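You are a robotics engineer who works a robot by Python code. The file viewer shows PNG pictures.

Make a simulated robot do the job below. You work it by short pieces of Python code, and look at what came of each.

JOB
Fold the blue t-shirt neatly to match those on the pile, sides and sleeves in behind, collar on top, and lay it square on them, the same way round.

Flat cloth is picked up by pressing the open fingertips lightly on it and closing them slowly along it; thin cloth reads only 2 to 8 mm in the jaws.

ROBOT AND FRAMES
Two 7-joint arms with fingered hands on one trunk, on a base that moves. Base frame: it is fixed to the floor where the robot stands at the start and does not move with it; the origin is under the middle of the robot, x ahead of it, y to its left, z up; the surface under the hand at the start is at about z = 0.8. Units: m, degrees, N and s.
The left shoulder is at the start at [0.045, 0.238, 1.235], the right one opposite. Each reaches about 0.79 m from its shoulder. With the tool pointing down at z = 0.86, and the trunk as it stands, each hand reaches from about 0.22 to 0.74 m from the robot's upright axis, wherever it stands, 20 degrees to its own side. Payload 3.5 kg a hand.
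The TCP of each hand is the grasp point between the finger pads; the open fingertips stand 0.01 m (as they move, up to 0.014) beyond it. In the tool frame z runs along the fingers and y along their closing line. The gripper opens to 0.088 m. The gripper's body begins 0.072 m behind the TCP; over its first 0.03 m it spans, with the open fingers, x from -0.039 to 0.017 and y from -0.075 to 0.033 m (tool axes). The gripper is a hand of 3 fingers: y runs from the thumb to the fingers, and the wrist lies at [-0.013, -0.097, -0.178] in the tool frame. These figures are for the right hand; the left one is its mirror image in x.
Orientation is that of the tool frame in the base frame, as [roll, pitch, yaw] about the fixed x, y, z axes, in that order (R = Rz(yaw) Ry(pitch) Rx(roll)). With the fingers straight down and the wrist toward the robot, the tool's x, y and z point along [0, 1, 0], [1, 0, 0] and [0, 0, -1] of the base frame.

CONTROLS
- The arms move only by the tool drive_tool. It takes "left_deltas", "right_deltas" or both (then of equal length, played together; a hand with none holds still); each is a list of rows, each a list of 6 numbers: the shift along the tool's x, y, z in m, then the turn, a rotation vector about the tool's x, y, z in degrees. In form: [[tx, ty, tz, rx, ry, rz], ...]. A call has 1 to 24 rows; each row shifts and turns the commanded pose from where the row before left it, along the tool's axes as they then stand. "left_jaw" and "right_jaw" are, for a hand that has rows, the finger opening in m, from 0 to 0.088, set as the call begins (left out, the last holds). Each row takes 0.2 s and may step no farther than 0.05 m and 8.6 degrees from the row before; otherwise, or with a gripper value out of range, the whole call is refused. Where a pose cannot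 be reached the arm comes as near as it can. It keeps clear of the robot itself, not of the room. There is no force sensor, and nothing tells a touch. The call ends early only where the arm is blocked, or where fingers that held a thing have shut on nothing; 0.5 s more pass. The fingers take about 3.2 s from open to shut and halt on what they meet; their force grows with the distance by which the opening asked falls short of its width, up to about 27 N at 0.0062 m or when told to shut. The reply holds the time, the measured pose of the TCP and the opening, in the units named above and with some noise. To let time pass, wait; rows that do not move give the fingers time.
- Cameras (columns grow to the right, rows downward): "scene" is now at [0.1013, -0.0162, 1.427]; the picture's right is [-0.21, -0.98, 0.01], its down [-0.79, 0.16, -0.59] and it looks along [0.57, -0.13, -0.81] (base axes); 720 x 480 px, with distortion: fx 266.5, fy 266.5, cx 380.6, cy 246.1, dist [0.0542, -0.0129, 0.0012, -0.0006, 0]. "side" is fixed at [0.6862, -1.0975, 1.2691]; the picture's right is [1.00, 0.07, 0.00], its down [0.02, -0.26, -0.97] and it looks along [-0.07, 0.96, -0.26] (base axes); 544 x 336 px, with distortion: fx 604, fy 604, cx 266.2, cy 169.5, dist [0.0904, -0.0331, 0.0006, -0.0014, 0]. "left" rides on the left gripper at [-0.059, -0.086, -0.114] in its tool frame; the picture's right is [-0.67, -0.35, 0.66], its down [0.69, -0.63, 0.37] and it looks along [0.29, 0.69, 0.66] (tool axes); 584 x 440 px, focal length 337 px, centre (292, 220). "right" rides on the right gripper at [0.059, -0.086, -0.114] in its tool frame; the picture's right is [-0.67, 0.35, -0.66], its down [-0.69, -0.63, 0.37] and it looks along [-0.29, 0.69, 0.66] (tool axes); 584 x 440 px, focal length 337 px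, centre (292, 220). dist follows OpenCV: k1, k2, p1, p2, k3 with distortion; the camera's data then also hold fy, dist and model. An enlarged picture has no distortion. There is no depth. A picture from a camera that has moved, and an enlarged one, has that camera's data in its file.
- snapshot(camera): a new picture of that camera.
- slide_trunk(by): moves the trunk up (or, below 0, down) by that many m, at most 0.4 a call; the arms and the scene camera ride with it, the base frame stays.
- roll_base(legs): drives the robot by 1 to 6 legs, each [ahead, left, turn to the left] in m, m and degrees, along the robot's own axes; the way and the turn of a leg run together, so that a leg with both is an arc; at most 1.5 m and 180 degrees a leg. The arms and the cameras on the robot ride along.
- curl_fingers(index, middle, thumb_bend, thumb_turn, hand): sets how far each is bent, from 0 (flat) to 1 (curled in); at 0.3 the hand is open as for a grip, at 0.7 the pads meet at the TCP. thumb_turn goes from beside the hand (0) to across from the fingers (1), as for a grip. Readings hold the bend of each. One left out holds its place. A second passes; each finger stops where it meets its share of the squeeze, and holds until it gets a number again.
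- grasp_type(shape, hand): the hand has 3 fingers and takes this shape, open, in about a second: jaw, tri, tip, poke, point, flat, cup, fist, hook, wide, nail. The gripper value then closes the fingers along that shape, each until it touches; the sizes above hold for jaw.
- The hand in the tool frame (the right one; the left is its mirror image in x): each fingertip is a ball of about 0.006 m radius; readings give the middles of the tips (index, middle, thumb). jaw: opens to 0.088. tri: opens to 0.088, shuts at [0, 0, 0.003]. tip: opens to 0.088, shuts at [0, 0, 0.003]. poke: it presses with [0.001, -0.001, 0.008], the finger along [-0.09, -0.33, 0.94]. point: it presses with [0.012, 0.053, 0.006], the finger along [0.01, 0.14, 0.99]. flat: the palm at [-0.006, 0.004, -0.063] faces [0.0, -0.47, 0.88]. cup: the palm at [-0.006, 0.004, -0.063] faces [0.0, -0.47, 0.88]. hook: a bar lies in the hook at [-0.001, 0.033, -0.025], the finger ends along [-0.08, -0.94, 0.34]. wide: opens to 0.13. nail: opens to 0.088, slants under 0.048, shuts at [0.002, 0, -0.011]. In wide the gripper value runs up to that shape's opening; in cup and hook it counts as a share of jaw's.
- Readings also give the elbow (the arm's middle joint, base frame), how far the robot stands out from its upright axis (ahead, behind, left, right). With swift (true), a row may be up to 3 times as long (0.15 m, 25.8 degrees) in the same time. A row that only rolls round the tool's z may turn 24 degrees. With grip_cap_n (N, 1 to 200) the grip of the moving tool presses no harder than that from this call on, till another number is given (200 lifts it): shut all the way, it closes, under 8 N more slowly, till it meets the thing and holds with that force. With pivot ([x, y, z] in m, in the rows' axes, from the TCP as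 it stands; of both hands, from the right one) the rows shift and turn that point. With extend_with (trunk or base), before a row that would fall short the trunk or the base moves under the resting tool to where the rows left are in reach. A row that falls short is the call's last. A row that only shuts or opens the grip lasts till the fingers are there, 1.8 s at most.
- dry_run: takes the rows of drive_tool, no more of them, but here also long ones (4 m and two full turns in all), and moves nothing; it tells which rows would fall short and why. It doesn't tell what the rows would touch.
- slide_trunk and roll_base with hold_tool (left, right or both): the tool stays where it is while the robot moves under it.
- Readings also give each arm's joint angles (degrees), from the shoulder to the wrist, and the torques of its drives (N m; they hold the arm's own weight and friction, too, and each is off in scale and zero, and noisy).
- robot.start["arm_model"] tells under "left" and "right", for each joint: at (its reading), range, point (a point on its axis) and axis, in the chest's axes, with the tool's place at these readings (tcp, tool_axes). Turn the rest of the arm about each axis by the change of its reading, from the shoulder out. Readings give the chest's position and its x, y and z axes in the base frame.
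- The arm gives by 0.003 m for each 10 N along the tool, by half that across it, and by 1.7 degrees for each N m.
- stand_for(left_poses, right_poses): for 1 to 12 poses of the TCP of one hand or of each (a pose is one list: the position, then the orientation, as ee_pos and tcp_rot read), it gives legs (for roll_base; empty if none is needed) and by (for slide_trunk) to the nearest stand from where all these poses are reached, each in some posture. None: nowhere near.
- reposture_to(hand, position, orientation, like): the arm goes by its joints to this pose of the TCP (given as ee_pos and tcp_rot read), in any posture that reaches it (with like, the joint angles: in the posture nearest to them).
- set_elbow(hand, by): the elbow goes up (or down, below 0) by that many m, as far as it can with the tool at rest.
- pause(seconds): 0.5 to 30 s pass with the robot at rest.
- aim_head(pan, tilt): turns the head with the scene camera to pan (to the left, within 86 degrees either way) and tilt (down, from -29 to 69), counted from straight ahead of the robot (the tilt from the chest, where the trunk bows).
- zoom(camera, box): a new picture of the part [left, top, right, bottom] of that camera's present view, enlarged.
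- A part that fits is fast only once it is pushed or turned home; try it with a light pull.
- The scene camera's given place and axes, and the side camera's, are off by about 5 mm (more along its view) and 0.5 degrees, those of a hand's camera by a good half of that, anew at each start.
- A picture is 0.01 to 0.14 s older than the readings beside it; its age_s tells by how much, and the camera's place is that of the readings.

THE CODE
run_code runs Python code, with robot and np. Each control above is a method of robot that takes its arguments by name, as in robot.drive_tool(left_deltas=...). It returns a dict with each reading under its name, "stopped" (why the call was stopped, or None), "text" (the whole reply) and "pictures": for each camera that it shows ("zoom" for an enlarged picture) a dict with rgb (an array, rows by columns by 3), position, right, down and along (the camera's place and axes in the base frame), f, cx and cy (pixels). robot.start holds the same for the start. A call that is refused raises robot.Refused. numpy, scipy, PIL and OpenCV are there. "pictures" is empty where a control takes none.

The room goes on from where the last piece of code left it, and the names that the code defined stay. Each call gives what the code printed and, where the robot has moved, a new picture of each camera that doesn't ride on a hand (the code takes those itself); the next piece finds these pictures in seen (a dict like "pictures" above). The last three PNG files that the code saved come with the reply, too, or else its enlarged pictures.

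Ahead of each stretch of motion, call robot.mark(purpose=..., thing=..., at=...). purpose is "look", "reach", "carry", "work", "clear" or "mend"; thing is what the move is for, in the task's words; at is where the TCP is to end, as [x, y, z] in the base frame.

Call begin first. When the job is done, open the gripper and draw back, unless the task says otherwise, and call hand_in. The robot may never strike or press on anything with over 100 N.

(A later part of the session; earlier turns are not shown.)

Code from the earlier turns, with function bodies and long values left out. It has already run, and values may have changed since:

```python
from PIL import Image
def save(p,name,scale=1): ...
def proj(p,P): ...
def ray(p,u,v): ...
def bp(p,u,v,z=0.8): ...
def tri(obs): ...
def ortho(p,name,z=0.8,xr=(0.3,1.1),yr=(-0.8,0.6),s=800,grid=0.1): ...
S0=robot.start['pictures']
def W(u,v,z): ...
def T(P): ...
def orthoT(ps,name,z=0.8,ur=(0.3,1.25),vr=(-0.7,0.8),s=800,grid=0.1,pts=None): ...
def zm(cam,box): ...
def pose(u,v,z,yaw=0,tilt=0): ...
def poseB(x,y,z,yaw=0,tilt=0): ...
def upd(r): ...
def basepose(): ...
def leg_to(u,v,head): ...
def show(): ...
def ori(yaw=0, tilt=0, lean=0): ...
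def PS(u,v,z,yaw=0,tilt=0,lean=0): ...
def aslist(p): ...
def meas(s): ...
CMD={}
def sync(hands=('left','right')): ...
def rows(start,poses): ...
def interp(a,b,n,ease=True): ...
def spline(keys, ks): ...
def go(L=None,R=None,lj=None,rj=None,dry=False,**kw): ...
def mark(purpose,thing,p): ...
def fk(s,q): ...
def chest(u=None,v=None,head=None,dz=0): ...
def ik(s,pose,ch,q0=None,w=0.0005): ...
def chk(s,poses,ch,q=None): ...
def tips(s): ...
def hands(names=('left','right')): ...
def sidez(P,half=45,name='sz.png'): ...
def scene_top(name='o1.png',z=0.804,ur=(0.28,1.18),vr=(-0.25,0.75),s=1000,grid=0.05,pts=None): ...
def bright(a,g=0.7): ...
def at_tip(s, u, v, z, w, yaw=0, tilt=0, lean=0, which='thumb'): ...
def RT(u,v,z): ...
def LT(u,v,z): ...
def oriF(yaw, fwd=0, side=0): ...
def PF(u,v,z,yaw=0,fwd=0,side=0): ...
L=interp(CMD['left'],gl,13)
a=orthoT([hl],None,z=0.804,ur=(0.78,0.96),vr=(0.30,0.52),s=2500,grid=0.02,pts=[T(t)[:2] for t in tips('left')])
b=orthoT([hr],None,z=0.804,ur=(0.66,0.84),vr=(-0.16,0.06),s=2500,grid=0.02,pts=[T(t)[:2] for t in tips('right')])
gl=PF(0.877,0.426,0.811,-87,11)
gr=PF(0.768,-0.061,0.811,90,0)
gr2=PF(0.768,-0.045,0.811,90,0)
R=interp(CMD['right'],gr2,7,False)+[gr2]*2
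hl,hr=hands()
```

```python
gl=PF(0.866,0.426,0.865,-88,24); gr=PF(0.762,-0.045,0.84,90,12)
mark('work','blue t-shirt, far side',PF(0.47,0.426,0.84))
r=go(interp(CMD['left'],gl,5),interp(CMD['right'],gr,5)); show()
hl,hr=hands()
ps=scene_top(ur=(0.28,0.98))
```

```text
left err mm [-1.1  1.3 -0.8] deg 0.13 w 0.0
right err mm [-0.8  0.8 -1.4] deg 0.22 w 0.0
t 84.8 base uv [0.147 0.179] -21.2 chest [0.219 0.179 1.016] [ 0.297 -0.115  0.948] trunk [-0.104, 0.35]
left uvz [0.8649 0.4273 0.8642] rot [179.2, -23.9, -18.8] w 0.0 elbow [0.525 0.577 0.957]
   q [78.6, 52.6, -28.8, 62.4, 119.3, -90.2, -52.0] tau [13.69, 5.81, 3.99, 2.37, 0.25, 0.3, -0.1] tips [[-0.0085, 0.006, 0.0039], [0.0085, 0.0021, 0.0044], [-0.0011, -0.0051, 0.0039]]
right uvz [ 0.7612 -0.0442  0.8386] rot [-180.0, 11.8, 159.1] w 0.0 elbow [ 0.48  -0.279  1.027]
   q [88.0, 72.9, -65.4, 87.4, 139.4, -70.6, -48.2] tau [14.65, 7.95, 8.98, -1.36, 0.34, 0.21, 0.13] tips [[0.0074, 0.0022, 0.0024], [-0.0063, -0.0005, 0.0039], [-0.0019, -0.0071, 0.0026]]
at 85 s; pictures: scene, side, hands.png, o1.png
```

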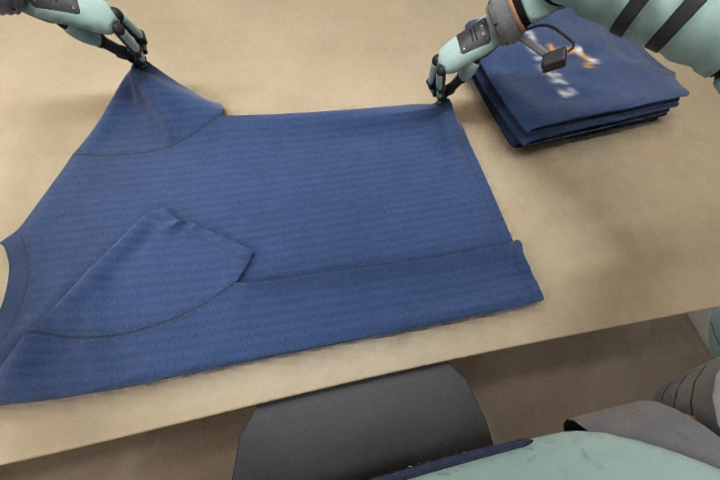

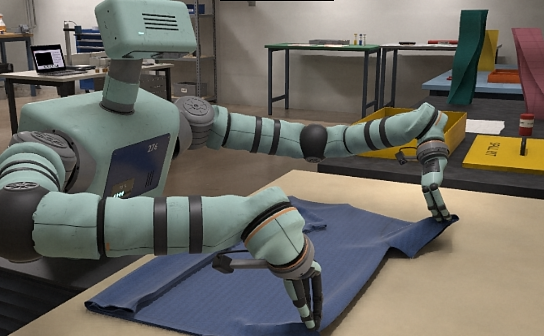

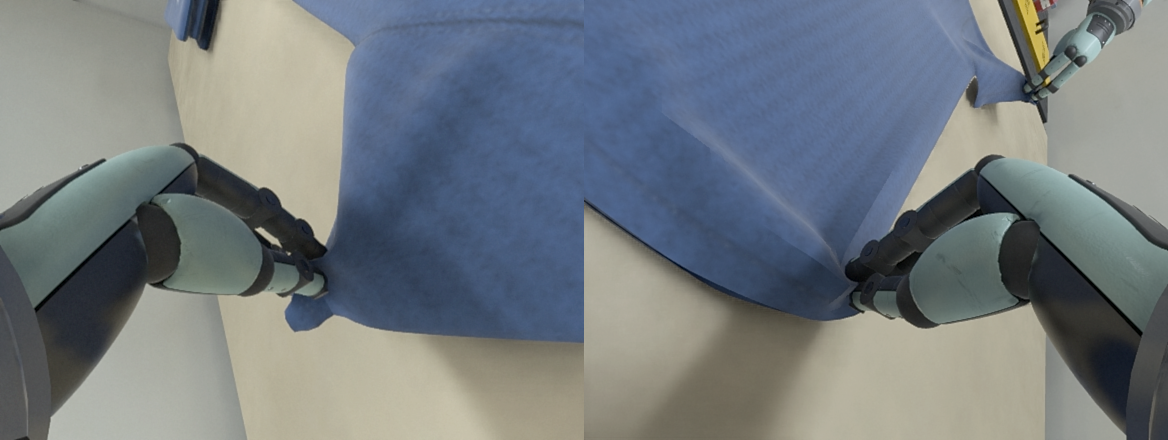

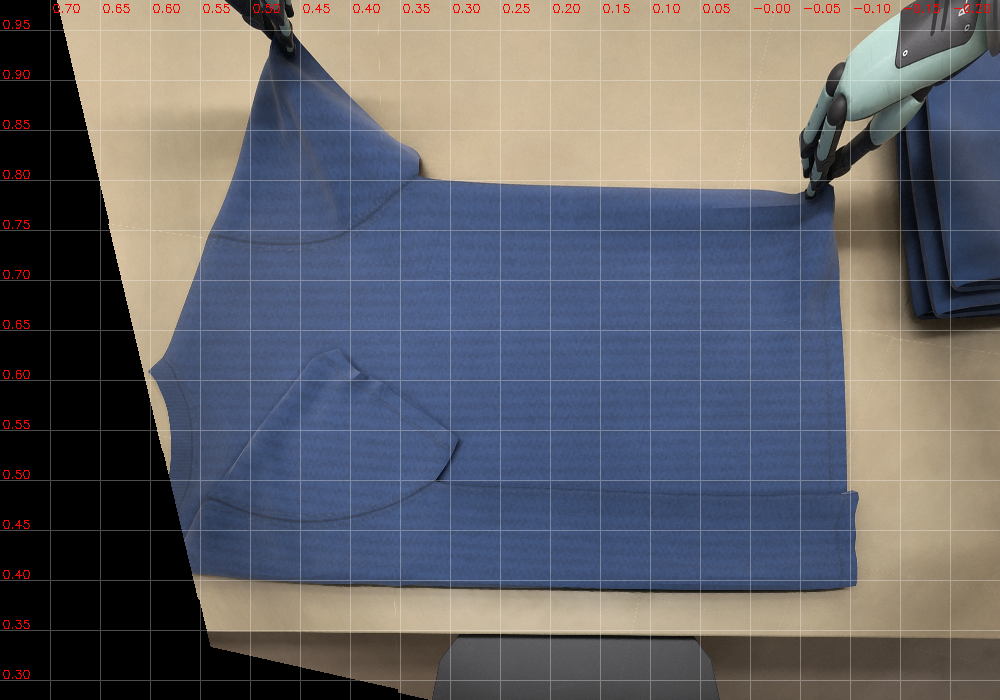

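```python
L=spline([CMD['left'],PF(0.795,0.426,0.945,-90,36),PF(0.68,0.426,0.985,-90,46)],[0,5,10])
R=spline([CMD['right'],PF(0.728,-0.045,0.875,90,30),PF(0.675,-0.045,0.892,90,46)],[0,5,10])
d=go(L,R,dry=True)
if 'every row is in reach' in d['text']:
    r=go(L,R)
    r=upd(robot.roll_base(legs=[[-0.04,0.0,0.0]],hold_tool='both'))
    r=upd(robot.slide_trunk(by=0.2,hold_tool='both')); show()
    for s in ('left','right'): print(np.round(T(meas(s)[0]-CMD[s][0])*1000,1))
    hl,hr=hands()
    ps=scene_top(ur=(0.28,0.98))
```

```text
left_deltas 10 max step [0.027 2.63 ]
right_deltas 10 max step [0.012 3.762]
every row is in reach
left fingertips at the last pose, as now bent (base frame): [[0.782, 0.151, 0.975], [0.795, 0.149, 0.988], [0.791, 0.158, 0.981]]
right fingertips at the last pose, as now bent (base frame): [[0.612, -0.28, 0.884], [0.621, -0.287, 0.893], [0.615, -0.29, 0.89]]
left err mm [-0.6  0.9 -1.1] deg 0.34 w 0.0
right err mm [-0.1  1.  -1.1] deg 0.28 w 0.0
t 92.3 base uv [0.106 0.178] -21.2 chest [0.1   0.18  1.228] [ 0.06  -0.023  0.998] trunk [-0.304, 0.15]
left uvz [0.6789 0.4277 0.9826] rot [179.9, -45.9, -21.2] w 0.0 elbow [0.295 0.635 1.076]
   q [31.5, 52.1, -21.6, 95.6, 95.2, -56.7, -70.0] tau [10.37, 7.29, 4.97, 3.41, 0.05, 0.37, -0.03] tips [[-0.0085, 0.006, 0.0039], [0.0085, 0.0021, 0.0044], [-0.0015, -0.0032, 0.0042]]
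right uvz [ 0.6739 -0.0439  0.889 ] rot [179.9, 45.9, 159.2] w 0.0 elbow [ 0.331 -0.283  1.137]
   q [48.8, 61.0, -67.1, 88.9, 105.9, -16.2, -88.6] tau [13.98, 10.42, 8.1, 0.05, 0.12, 0.34, 0.15] tips [[0.0074, 0.0022, 0.0024], [-0.0063, -0.0005, 0.0039], [-0.0019, -0.0071, 0.0026]]
[-1.1  1.7 -2.4]
[-1.1  1.1 -3. ]
at 93 s; pictures: scene, side, hands.png, o1.png
```

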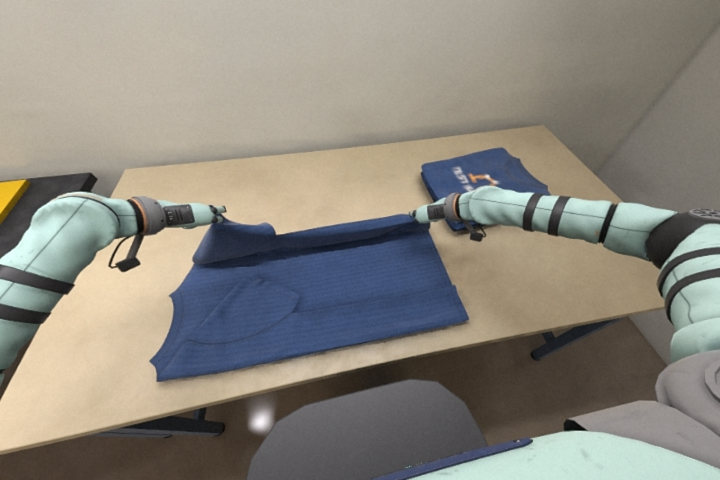

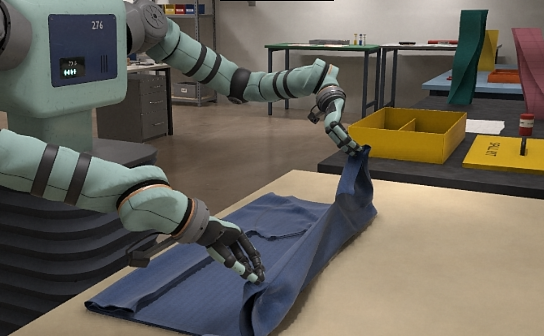

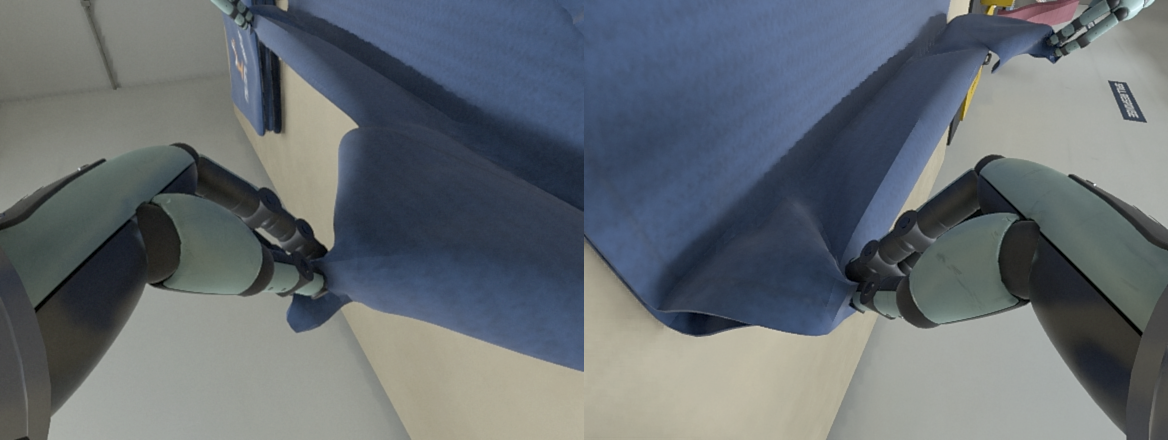

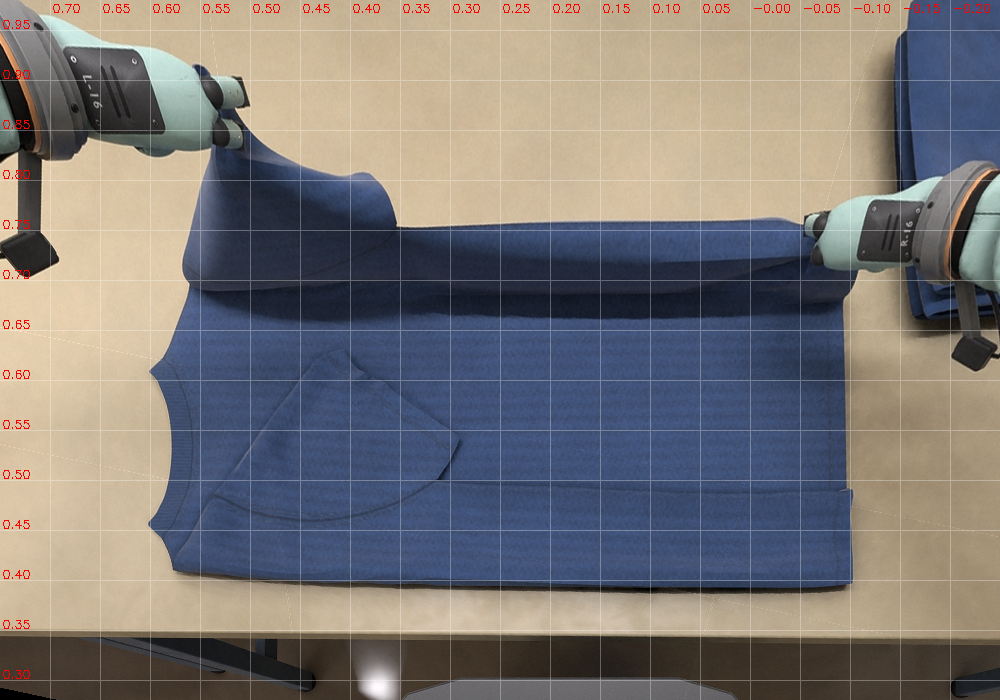

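```python
L=spline([CMD['left'],PF(0.59,0.428,0.966,-90,62),PF(0.525,0.428,0.905,-90,70),PF(0.505,0.428,0.865,-90,68)],[0,5,10,13])
R=spline([CMD['right'],PF(0.638,-0.047,0.885,90,62),PF(0.612,-0.048,0.866,90,68),PF(0.602,-0.048,0.850,90,66)],[0,5,10,13])
d=go(L,R,dry=True)
if 'every row is in reach' in d['text']:
    mark('work','blue t-shirt, far side',L[-1])
    r=go(L,R); show()
    hl,hr=hands()
    ps=scene_top(ur=(0.28,0.85))
    sidez(W(0.55,0.10,0.84),half=150)
```

```text
left_deltas 13 max step [0.02  3.883]
right_deltas 13 max step [0.008 4.073]
every row is in reach
left fingertips at the last pose, as now bent (base frame): [[0.623, 0.215, 0.854], [0.63, 0.216, 0.871], [0.629, 0.223, 0.861]]
right fingertips at the last pose, as now bent (base frame): [[0.544, -0.257, 0.841], [0.549, -0.263, 0.853], [0.545, -0.266, 0.849]]
left err mm [-1.3  1.9 -1.6] deg 0.14 w 0.0
right err mm [-1.1  1.  -1.8] deg 0.28 w 0.0
t 96.1 base uv [0.106 0.178] -21.2 chest [0.098 0.18  1.229] [ 0.058 -0.022  0.998] trunk [-0.304, 0.15]
left uvz [0.5037 0.4299 0.8634] rot [-180.0, -67.9, -21.1] w 0.0 elbow [0.081 0.623 1.012]
   q [-14.1, 44.2, -16.0, 113.6, 99.2, -19.9, -133.9] tau [1.96, 5.51, 2.73, 4.74, 0.02, 0.3, -0.02] tips [[-0.0085, 0.006, 0.0039], [0.0085, 0.0021, 0.0044], [-0.0015, -0.0032, 0.0042]]
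right uvz [ 0.6009 -0.047   0.8482] rot [180.0, 65.8, 159.2] w 0.0 elbow [ 0.231 -0.294  1.057]
   q [19.2, 56.4, -49.3, 98.0, 56.4, 3.1, -81.7] tau [9.38, 10.69, 6.45, 1.34, 0.14, 0.32, 0.13] tips [[0.0074, 0.0022, 0.0024], [-0.0063, -0.0005, 0.0039], [-0.0019, -0.0071, 0.0026]]
at 98 s; pictures: scene, side, hands.png, o1.png, sz.png
```

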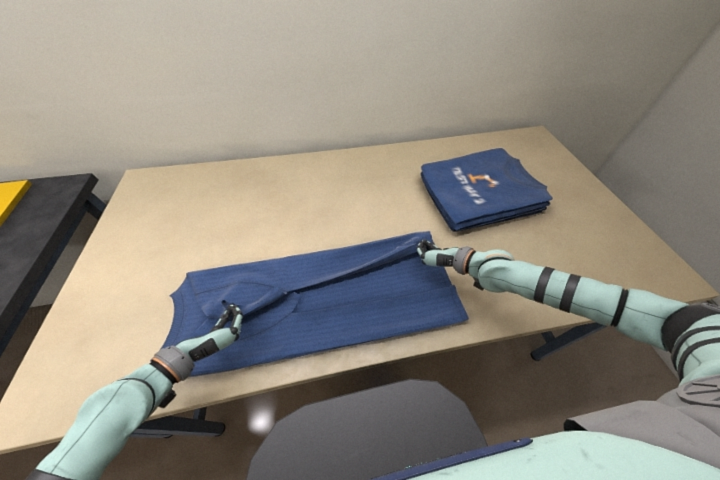

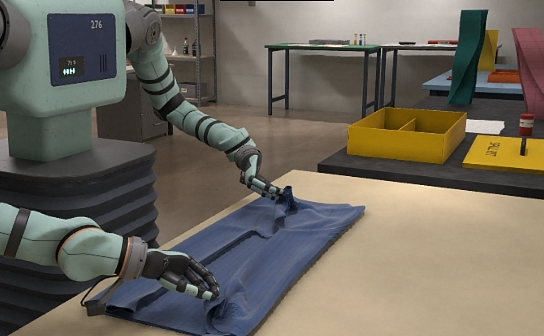

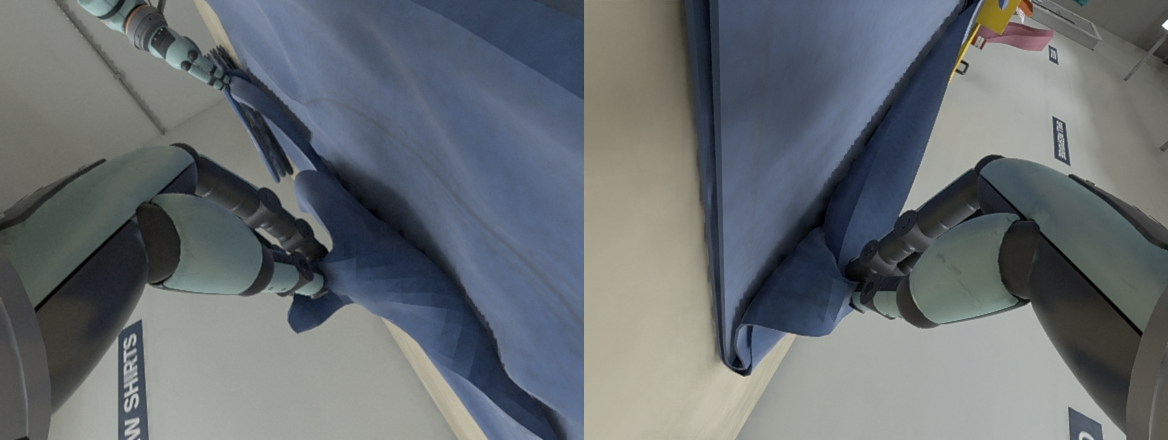

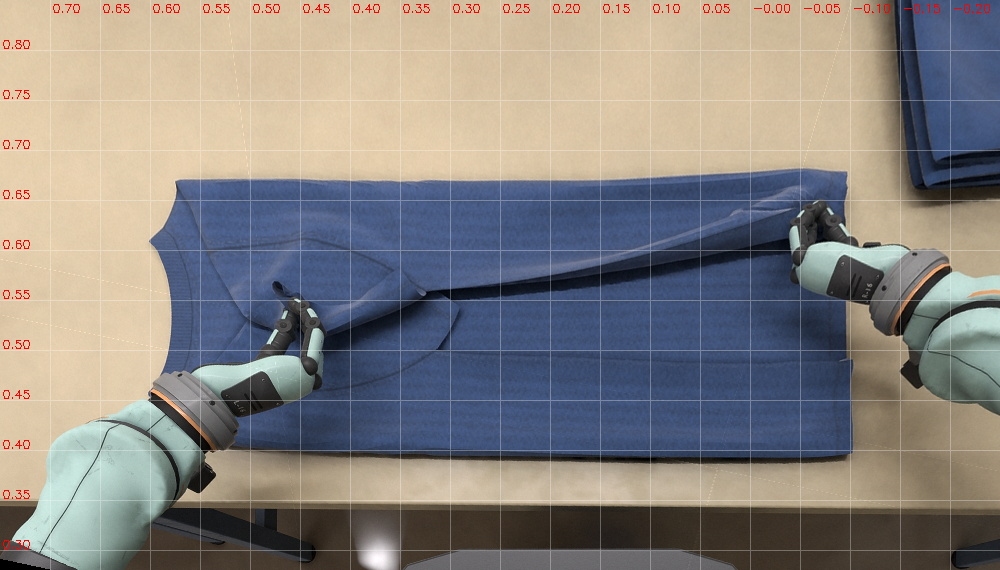

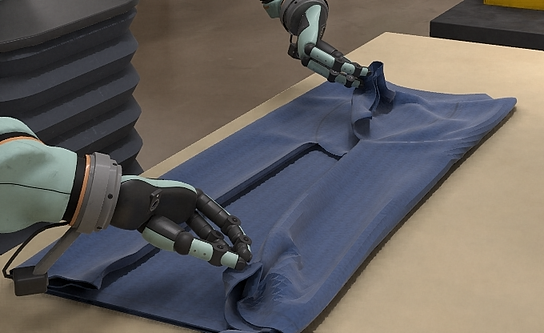

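```python
gl=PF(0.480,0.430,0.838,-90,58); gr=PF(0.590,-0.050,0.830,90,55)
r=go(interp(CMD['left'],gl,5),interp(CMD['right'],gr,5))
sidez(W(0.55,0.10,0.84),half=150,name='sz2.png')
L=spline([gl,PF(0.479,0.430,0.838,-90,58),PF(0.47,0.432,0.840,-90,56),PF(0.44,0.435,0.852,-90,45),PF(0.43,0.44,0.89,-85,25)],[0,3,5,9,14])
R=spline([gr,PF(0.589,-0.056,0.830,90,55),PF(0.58,-0.062,0.832,90,53),PF(0.545,-0.066,0.842,90,43),PF(0.52,-0.07,0.885,85,22)],[0,3,5,9,14])
d=go(L,R,dry=True)
if 'every row is in reach' in d['text']:
    mark('clear','blue t-shirt, far side',L[-1])
    r=go(L,R,lj=0.035,rj=0.035); show()
    ps=scene_top(ur=(0.28,0.85))
    sidez(W(0.55,0.10,0.84),half=150)
```

```text
left err mm [-1.8  2.3 -1.7] deg 0.32 w 0.0
right err mm [-1.6  0.4 -1.8] deg 0.28 w 0.0
left_deltas 14 max step [0.01 4.81]
right_deltas 14 max step [0.012 5.204]
every row is in reach
left fingertips at the last pose, as now bent (base frame): [[0.551, 0.255, 0.881], [0.567, 0.254, 0.889], [0.56, 0.262, 0.884]]
right fingertips at the last pose, as now bent (base frame): [[0.455, -0.247, 0.878], [0.466, -0.255, 0.883], [0.459, -0.257, 0.882]]
left err mm [-1.3  2.8 -1.3] deg 0.45 w 0.0347
right err mm [-1.5  1.  -1.1] deg 0.57 w 0.035
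t 102.9 base uv [0.106 0.178] -21.2 chest [0.099 0.18  1.23 ] [ 0.058 -0.022  0.998] trunk [-0.304, 0.15]
left uvz [0.4287 0.4428 0.8887] rot [177.7, -24.7, -15.9] w 0.0347 elbow [0.121 0.695 1.105]
   q [-10.0, 67.3, -14.7, 128.3, 89.2, -48.1, -54.2] tau [2.0, 6.62, 4.0, 3.05, 0.04, 0.36, -0.09] tips [[-0.0049, 0.0233, 0.0028], [0.009, 0.0239, 0.0031], [-0.0005, -0.0244, 0.0019]]
right uvz [ 0.5185 -0.069   0.8839] rot [178.1, 21.8, 154.2] w 0.035 elbow [ 0.258 -0.336  1.175]
   q [37.1, 77.5, -62.0, 113.1, 99.9, -29.3, -56.2] tau [10.39, 10.86, 7.43, 0.13, 0.32, 0.22, 0.16] tips [[0.0052, 0.0229, 0.0035], [-0.0093, 0.0233, 0.0027], [-0.0003, -0.0232, 0.0028]]
at 103 s; pictures: scene, side, sz2.png, o1.png, sz.png
```

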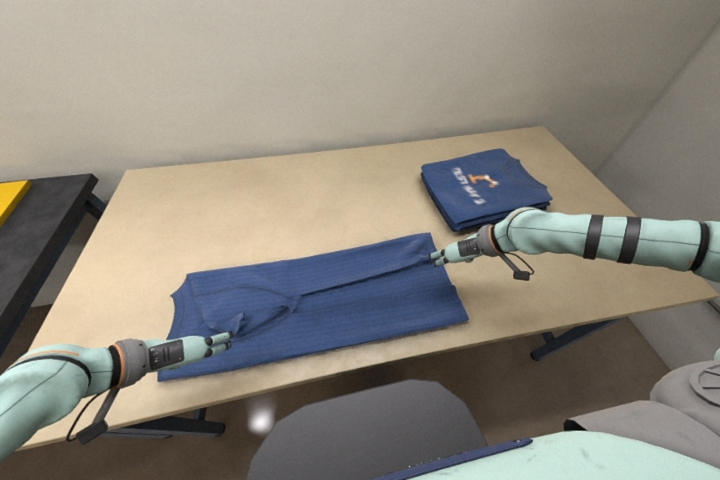

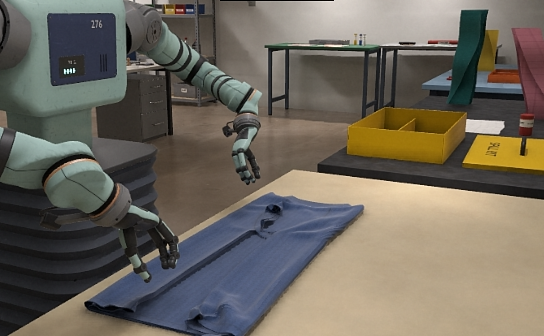

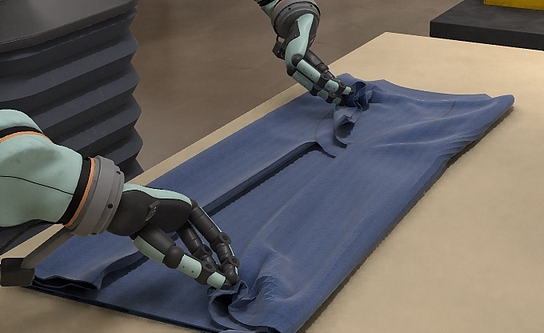

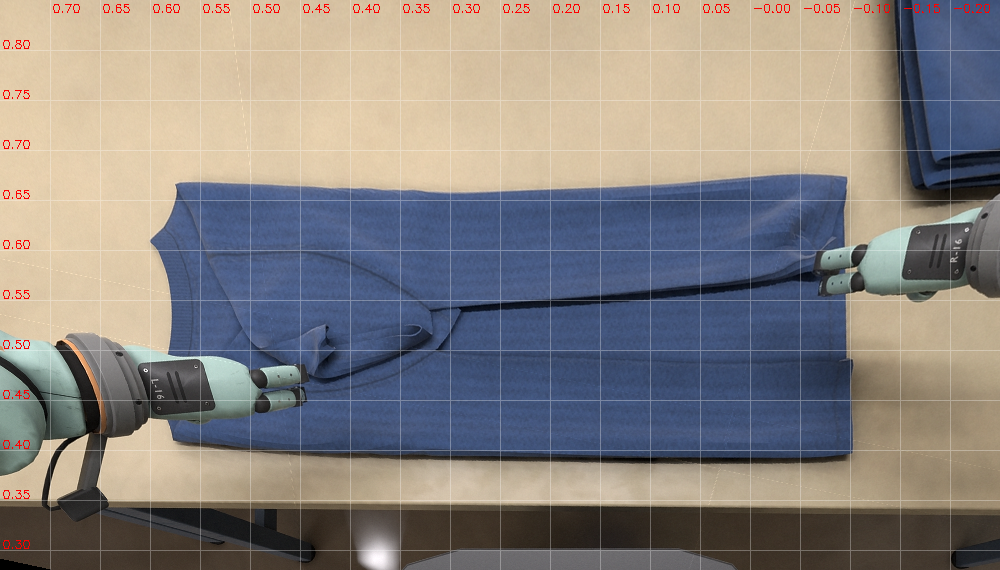

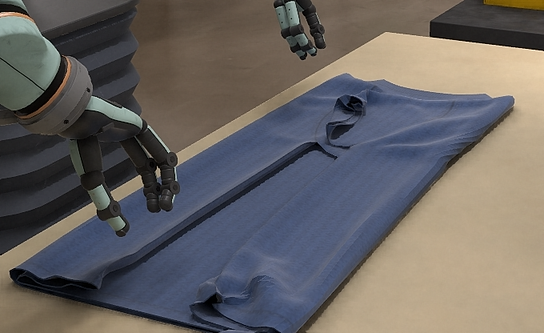

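```python
g0=PF(0.603,0.325,0.8138,-80,0); g1=PF(0.648,0.325,0.8138,-80,0); gr=PF(0.425,0.265,0.8125,70,0)
L=spline([CMD['left'],PF(0.53,0.385,0.89,-82,10),PF(0.601,0.327,0.85,-80,0),g0],[0,5,10,14])
R=spline([CMD['right'],PF(0.47,0.12,0.89,77,10),PF(0.426,0.26,0.85,70,0),gr],[0,5,10,14])
d=go(L+interp(g0,g1,8),R+[gr]*8,dry=True)
if 'every row is in reach' in d['text']:
    mark('mend','blue t-shirt, far fold',g1)
    r=go(L,R,lj=0.075,rj=0.04)
    r=go(interp(g0,g1,8),None); show()
    hl,hr=hands()
    ps=scene_top(ur=(0.28,0.85))
    sidez(W(0.55,0.25,0.84),half=130)
```

```text
left_deltas 22 max step [0.025 3.484]
right_deltas 22 max step [0.043 3.236]
every row is in reach
left fingertips at the last pose, as now bent (base frame): [[0.71, 0.052, 0.81], [0.724, 0.049, 0.81], [0.725, 0.098, 0.811]]
right fingertips at the last pose, as now bent (base frame): [[0.5, 0.117, 0.809], [0.511, 0.108, 0.809], [0.473, 0.078, 0.809]]
left err mm [-2.1  1.6  0.4] deg 0.42 w 0.0738
right err mm [-3.2  0.4  0.9] deg 0.28 w 0.0403
left err mm [-2.5  1.6 -0.3] deg 0.57 w 0.0753
t 108.1 base uv [0.106 0.178] -21.2 chest [0.1  0.18 1.23] [ 0.059 -0.022  0.998] trunk [-0.304, 0.15]
left uvz [0.6455 0.3266 0.8135] rot [179.8, 0.2, -11.5] w 0.0753 elbow [0.376 0.518 1.056]
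   q [47.3, 30.0, -40.9, 56.8, 105.9, -74.1, -46.8] tau [12.2, 3.72, 2.81, 3.42, -0.05, 0.41, -0.04] tips [[-0.0055, 0.0435, 0.0039], [0.0086, 0.0443, 0.0031], [0.0011, -0.044, 0.0031]]
right uvz [0.4226 0.2653 0.8135] rot [179.9, 0.3, 139.2] w 0.04 elbow [ 0.344 -0.112  1.007]
   q [41.9, 19.9, -71.9, 102.0, 49.7, -65.0, 33.1] tau [8.81, 0.7, 3.41, 1.32, 0.37, 0.02, 0.18] tips [[0.0057, 0.0255, 0.0028], [-0.009, 0.0261, 0.0047], [-0.0006, -0.0267, 0.0022]]
at 108 s; pictures: scene, side, hands.png, o1.png, sz.png
```

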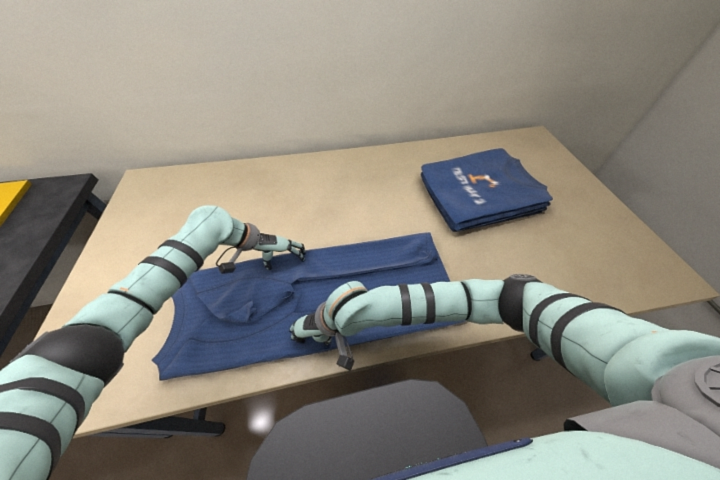

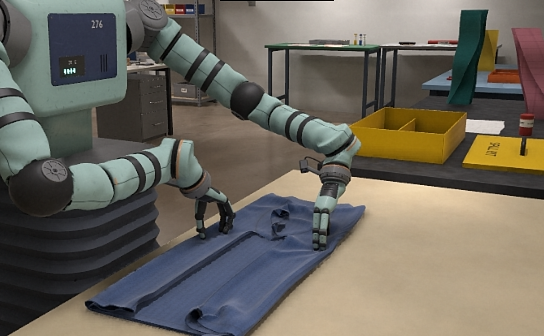

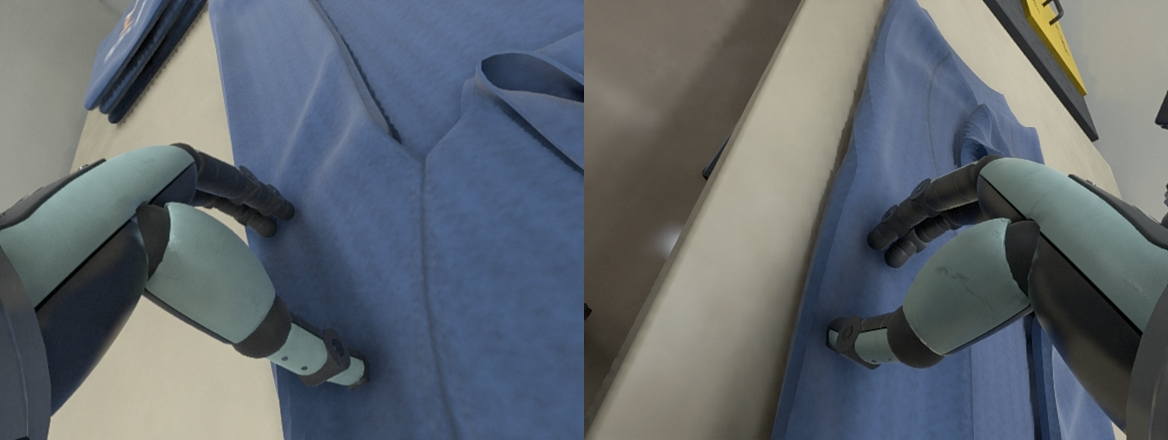

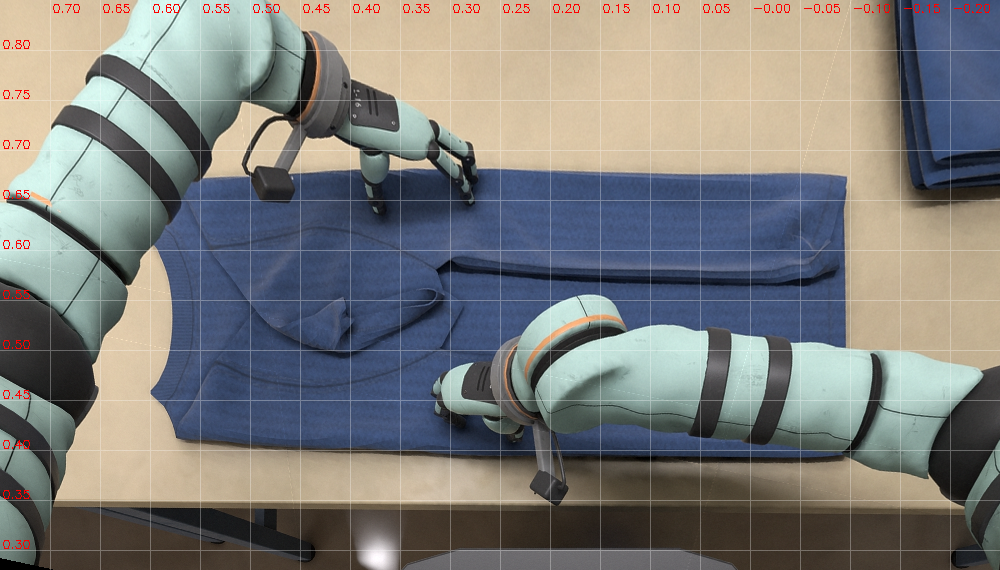

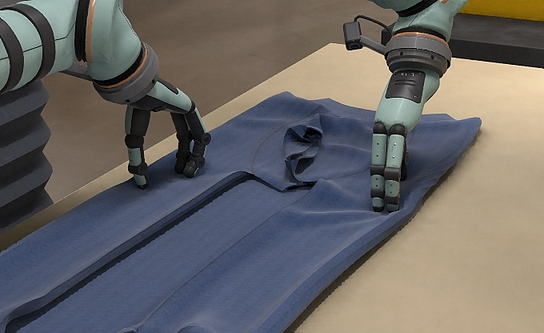

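```python
c1=zm('scene',[200,270,305,340]); d1=sidez(W(0.52,0.39,0.82),half=45,name='d1.png')
c2=zm('scene',[385,222,460,272]); d2=sidez(W(0.61,-0.06,0.82),half=55,name='d2.png')
Image.fromarray(bright(np.hstack([d1['rgb'],d2['rgb']]))).save('d.png')
Image.fromarray(bright(np.hstack([c1['rgb'],c2['rgb']]))).save('c1.png')
a=orthoT([c1],None,z=0.825,ur=(0.42,0.64),vr=(0.28,0.52),s=2500,grid=0.02)
b=orthoT([c2],None,z=0.82,ur=(0.50,0.72),vr=(-0.14,0.10),s=2500,grid=0.02)
Image.fromarray(bright(np.hstack([a,b]))).save('o1.png')
```

```text
Traceback (most recent call last):
  File "code52", line 8, in <module>
    Image.fromarray(bright(np.hstack([a,b]))).save('o1.png')
                           ~~~~~~~~~^^^^^^^
ValueError: all the input array dimensions except for the concatenation axis must match exactly, but along dimension 0, the array at index 0 has size 550 and the array at index 1 has size 549
at 108 s; pictures: d2.png, d.png, c1.png
```

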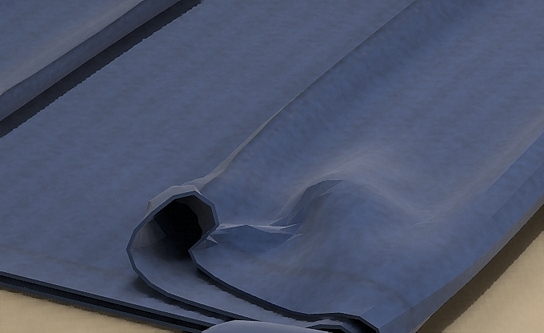

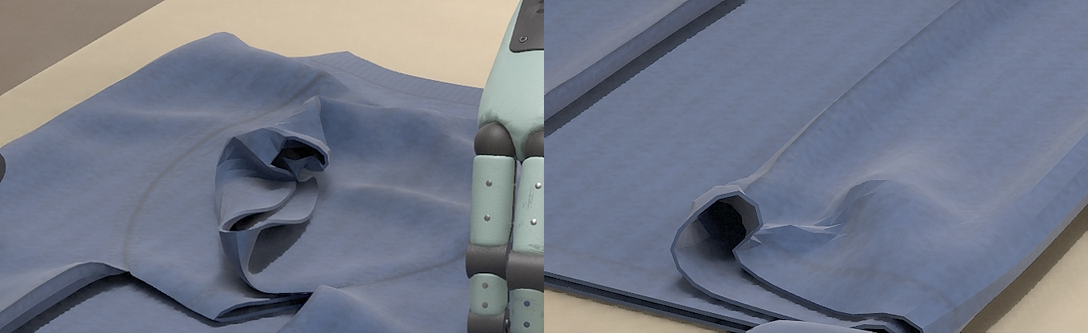

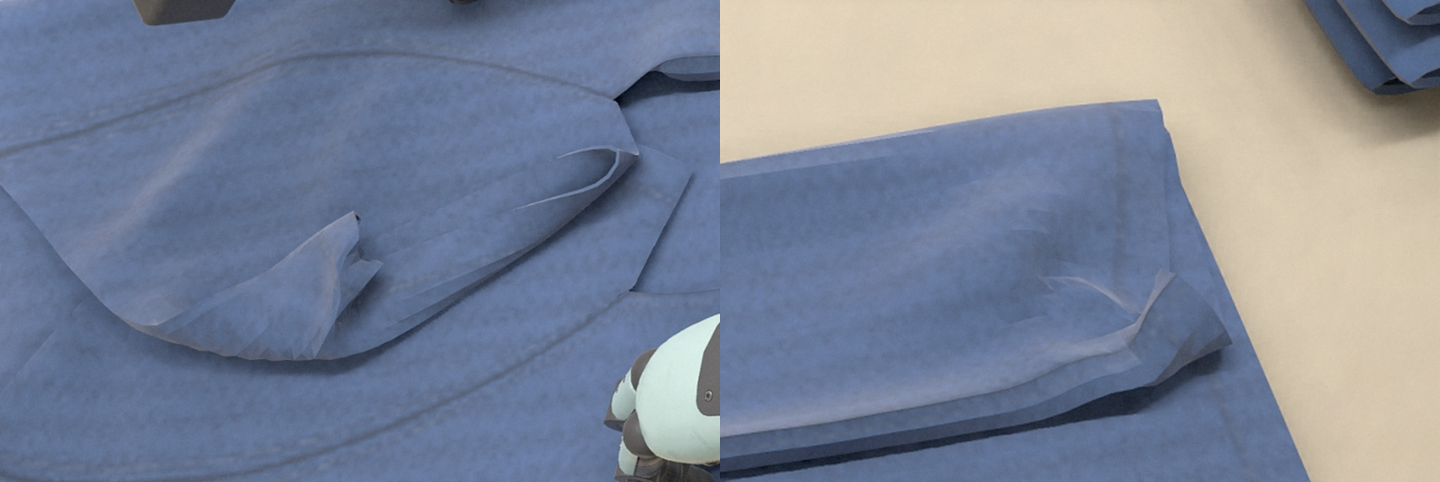

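```python
X,res=tri([(c1,356,214),(d1,328,160)]); print('tip',np.round(T(X),3),res)
X,res=tri([(c1,637,153),(d1,222,232)]); print('corner',np.round(T(X),3),res)
g0=PF(0.566,0.381,0.8225,-90,0); g1=PF(0.452,0.392,0.8215,-90,0); gr=PF(0.637,0.262,0.8125,45,0)
L=spline([CMD['left'],PF(0.645,0.33,0.845,-80,0),PF(0.585,0.385,0.865,-88,0),PF(0.567,0.383,0.85,-90,0),PF(0.566,0.381,0.835,-90,0),g0],[0,3,8,11,14,17])
R=spline([CMD['right'],PF(0.428,0.26,0.85,70,0),PF(0.53,0.22,0.875,58,0),PF(0.632,0.255,0.85,46,0),gr],[0,3,7,12,16])+[gr]
d=go(L+interp(g0,g1,7),R+[gr]*7,dry=True)
if 'every row is in reach' in d['text']:
    mark('mend','blue t-shirt, far sleeve',g1)
    r=go(L,R,lj=0.058,rj=0.04)
    r=go(interp(g0,g1,14),None); show()
    hl,hr=hands()
    ps=scene_top(ur=(0.28,0.85))
    sidez(W(0.52,0.38,0.84),half=70)
```

```text
tip [0.539 0.397 0.825] [array([1.4, 1.7]), array([ 1.4, -1.1])]
corner [0.541 0.3   0.83 ] [array([1.2, 1.5]), array([ 1.4, -1. ])]
left_deltas 24 max step [0.023 2.15 ]
right_deltas 24 max step [0.036 3.958]
every row is in reach
left fingertips at the last pose, as now bent (base frame): [[0.541, 0.169, 0.816], [0.554, 0.163, 0.817], [0.578, 0.248, 0.817]]
right fingertips at the last pose, as now bent (base frame): [[0.708, 0.034, 0.809], [0.714, 0.021, 0.808], [0.662, 0.007, 0.81]]
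left err mm [-2.2  2.1 -1.3] deg 0.14 w 0.0595
right err mm [-2.1  2.2  0.7] deg 0.49 w 0.0403
left err mm [-1.6  2.4 -1.2] deg 0.14 w 0.0595
t 116.1 base uv [0.106 0.178] -21.2 chest [0.099 0.181 1.228] [ 0.06  -0.022  0.998] trunk [-0.304, 0.15]
left uvz [0.4504 0.3944 0.8203] rot [179.9, 0.1, -21.0] w 0.0595 elbow [0.229 0.651 1.052]
   q [17.1, 54.9, -35.8, 106.7, 103.9, -72.6, -40.6] tau [6.74, 5.72, 3.93, 3.15, 0.37, 0.21, -0.03] tips [[-0.0046, 0.0351, 0.004], [0.0093, 0.0342, 0.0029], [0.0002, -0.0365, 0.0037]]
right uvz [0.6347 0.2644 0.8136] rot [179.8, -0.2, 114.5] w 0.0391 elbow [ 0.396 -0.031  1.055]
   q [56.5, 7.6, -59.8, 57.6, 55.8, -52.0, 27.0] tau [13.83, 0.65, 4.02, 0.58, 0.16, -0.06, 0.17] tips [[0.0057, 0.0255, 0.0028], [-0.0094, 0.0255, 0.0022], [0.0008, -0.0271, 0.003]]
at 116 s; pictures: scene, side, hands.png, o1.png, sz.png
```

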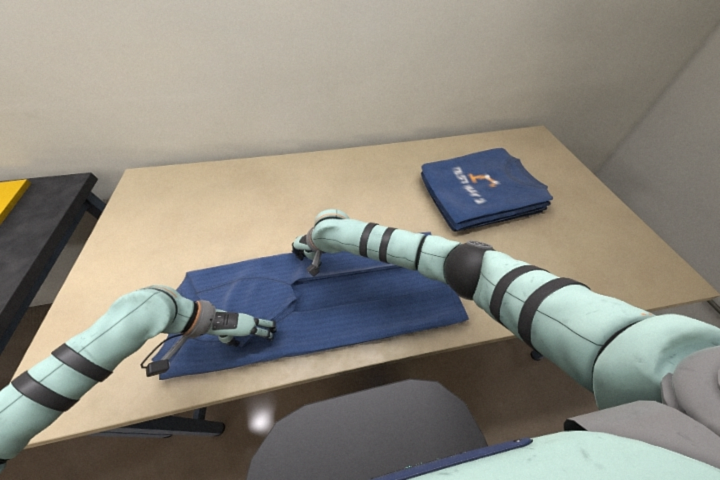

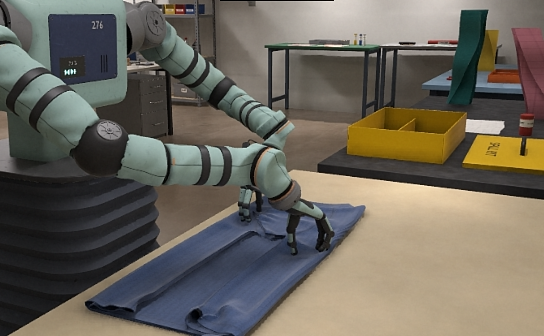

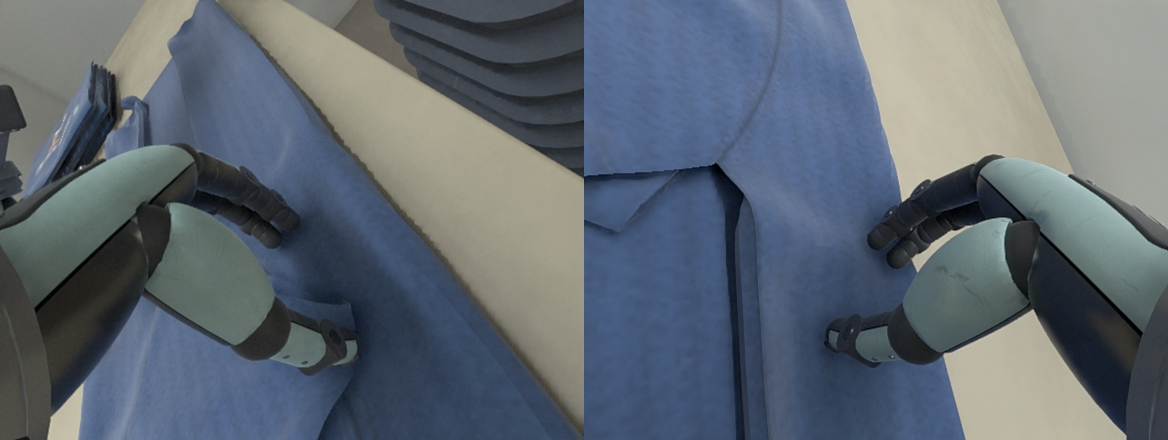

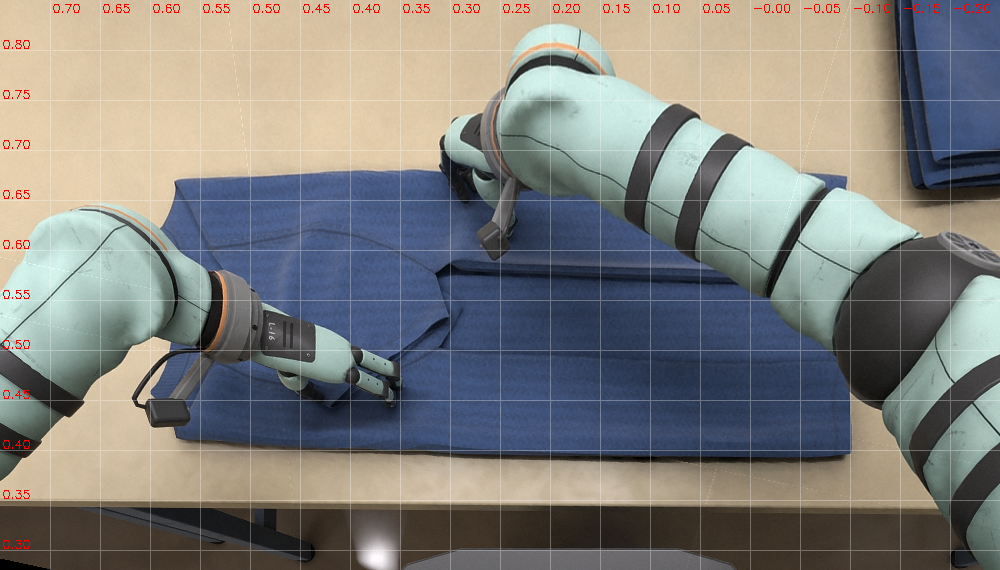

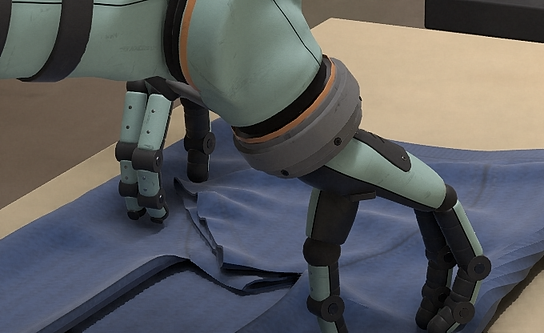

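```python
sc=ps[0]
# neighbour table and floor
print('dark table side cam',[np.round(T(bp(S0['side'],*p,0.8)),2) for p in ((318,166),(345,148),(540,196))])
print('dark table scene',[np.round(T(bp(seen['scene'],*p,0.8)),2) for p in ((97,176),(0,300))])
print('our table corners',[np.round(T(bp(seen['scene'],*p,0.8)),2) for p in ((126,169),(545,126),(719,296),(0,420))])
print('legs',[np.round(T(bp(seen['scene'],*p,0.02)),2) for p in ((222,430),(535,357))])
def plan(ub,vb,hd,Ls,Rs,dz=0):
    ch=chest(ub,vb,hd,dz); print('base',ub,vb,hd); 
    c,C=ch; print('  shoulders',np.round(T(c+C@[0.053,0.238,0.009]),2),np.round(T(c+C@[0.053,-0.238,0.009]),2))
    chk('left',Ls,ch,[50,50,-45,100,60,-90,80]); chk('right',Rs,ch,[30,50,-30,110,60,-90,80])
plan(0.09,0.06,-46,[PF(0.65,-0.085,0.813),PF(0.65,0.08,0.98,0,0,-35),PF(0.65,0.25,1.13,0,0,-55)],[PF(0.42,-0.085,0.813),PF(0.42,0.08,0.98,0,0,-35),PF(0.42,0.25,1.13,0,0,-55)])
plan(0.09,0.52,-46,[PF(0.65,0.25,1.13,0,0,-55),PF(0.65,0.42,0.99,0,0,-60),PF(0.65,0.58,0.85,0,0,-55)],[PF(0.42,0.25,1.13,0,0,-55),PF(0.42,0.42,0.99,0,0,-60),PF(0.42,0.58,0.85,0,0,-55)])
```

```text
dark table side cam [array([0.42, 0.91, 0.8 ]), array([0.42, 1.18, 0.8 ]), array([1.03, 0.86, 0.8 ])]
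dark table scene [array([1.13, 0.93, 0.8 ]), array([0.68, 0.97, 0.8 ])]
our table corners [array([1.15, 0.85, 0.8 ]), array([ 1.13, -0.76,  0.8 ]), array([ 0.34, -0.74,  0.8 ]), array([0.4 , 0.84, 0.8 ])]
legs [array([0.4 , 0.79, 0.02]), array([ 0.39, -0.68,  0.02])]
base 0.09 0.06 -46
  shoulders [0.23 0.26 1.23] [ 0.03 -0.17  1.23]
  left [ 0.65  -0.085  0.813] q [ 51  19 -56  68  40 -90 109] err 0.0 0.0 elbow [0.46 0.19 1.04]
  left [0.65 0.08 0.98] q [ 23  62 -27 118  54 -65 106] err 0.0 0.0 elbow [0.43 0.45 1.1 ]
  left [0.65 0.25 1.13] q [ -4  57  33 116 104 -74  72] err 0.0 0.0 elbow [0.33 0.5  1.07]
  right [ 0.42  -0.085  0.813] q [ 29  22 -62 109  30 -88  76] err 0.0 0.0 elbow [ 0.12 -0.3   0.97]
  right [0.42 0.08 0.98] q [ 103  -14  -91   89  106 -134  137] err 0.0 0.0 elbow [ 0.33 -0.1   1.23]
  right [0.42 0.25 1.13] q [168 -21 -90  65 139 -99  95] err 52.8 15.3 elbow [0.19 0.06 1.4 ]
base 0.09 0.52 -46
  shoulders [0.23 0.72 1.23] [0.03 0.29 1.23]
  left [0.65 0.25 1.13] q [ 58  21 -31  92  43 -79 120] err 0.0 0.0 elbow [0.49 0.65 1.09]
  left [0.65 0.42 0.99] q [ 24  40 -26 108  36 -48 108] err 0.0 0.0 elbow [0.42 0.83 1.02]
  left [0.65 0.58 0.85] q [  9  57 -33  96  30 -10  96] err 0.0 0.0 elbow [0.37 0.93 1.05]
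  right [0.42 0.25 1.13] q [ 113   38  -96  130  109 -140  122] err 0.0 0.0 elbow [0.27 0.13 1.37]
  right [0.42 0.42 0.99] q [ 113   -9 -107   98  119 -140  140] err 0.0 0.0 elbow [0.33 0.35 1.28]
  right [0.42 0.58 0.85] q [  44  -21  -90   72   38 -142  100] err 42.6 11.8 elbow [0.22 0.37 1.01]
at 116 s; pictures: none, as the robot has not moved
```

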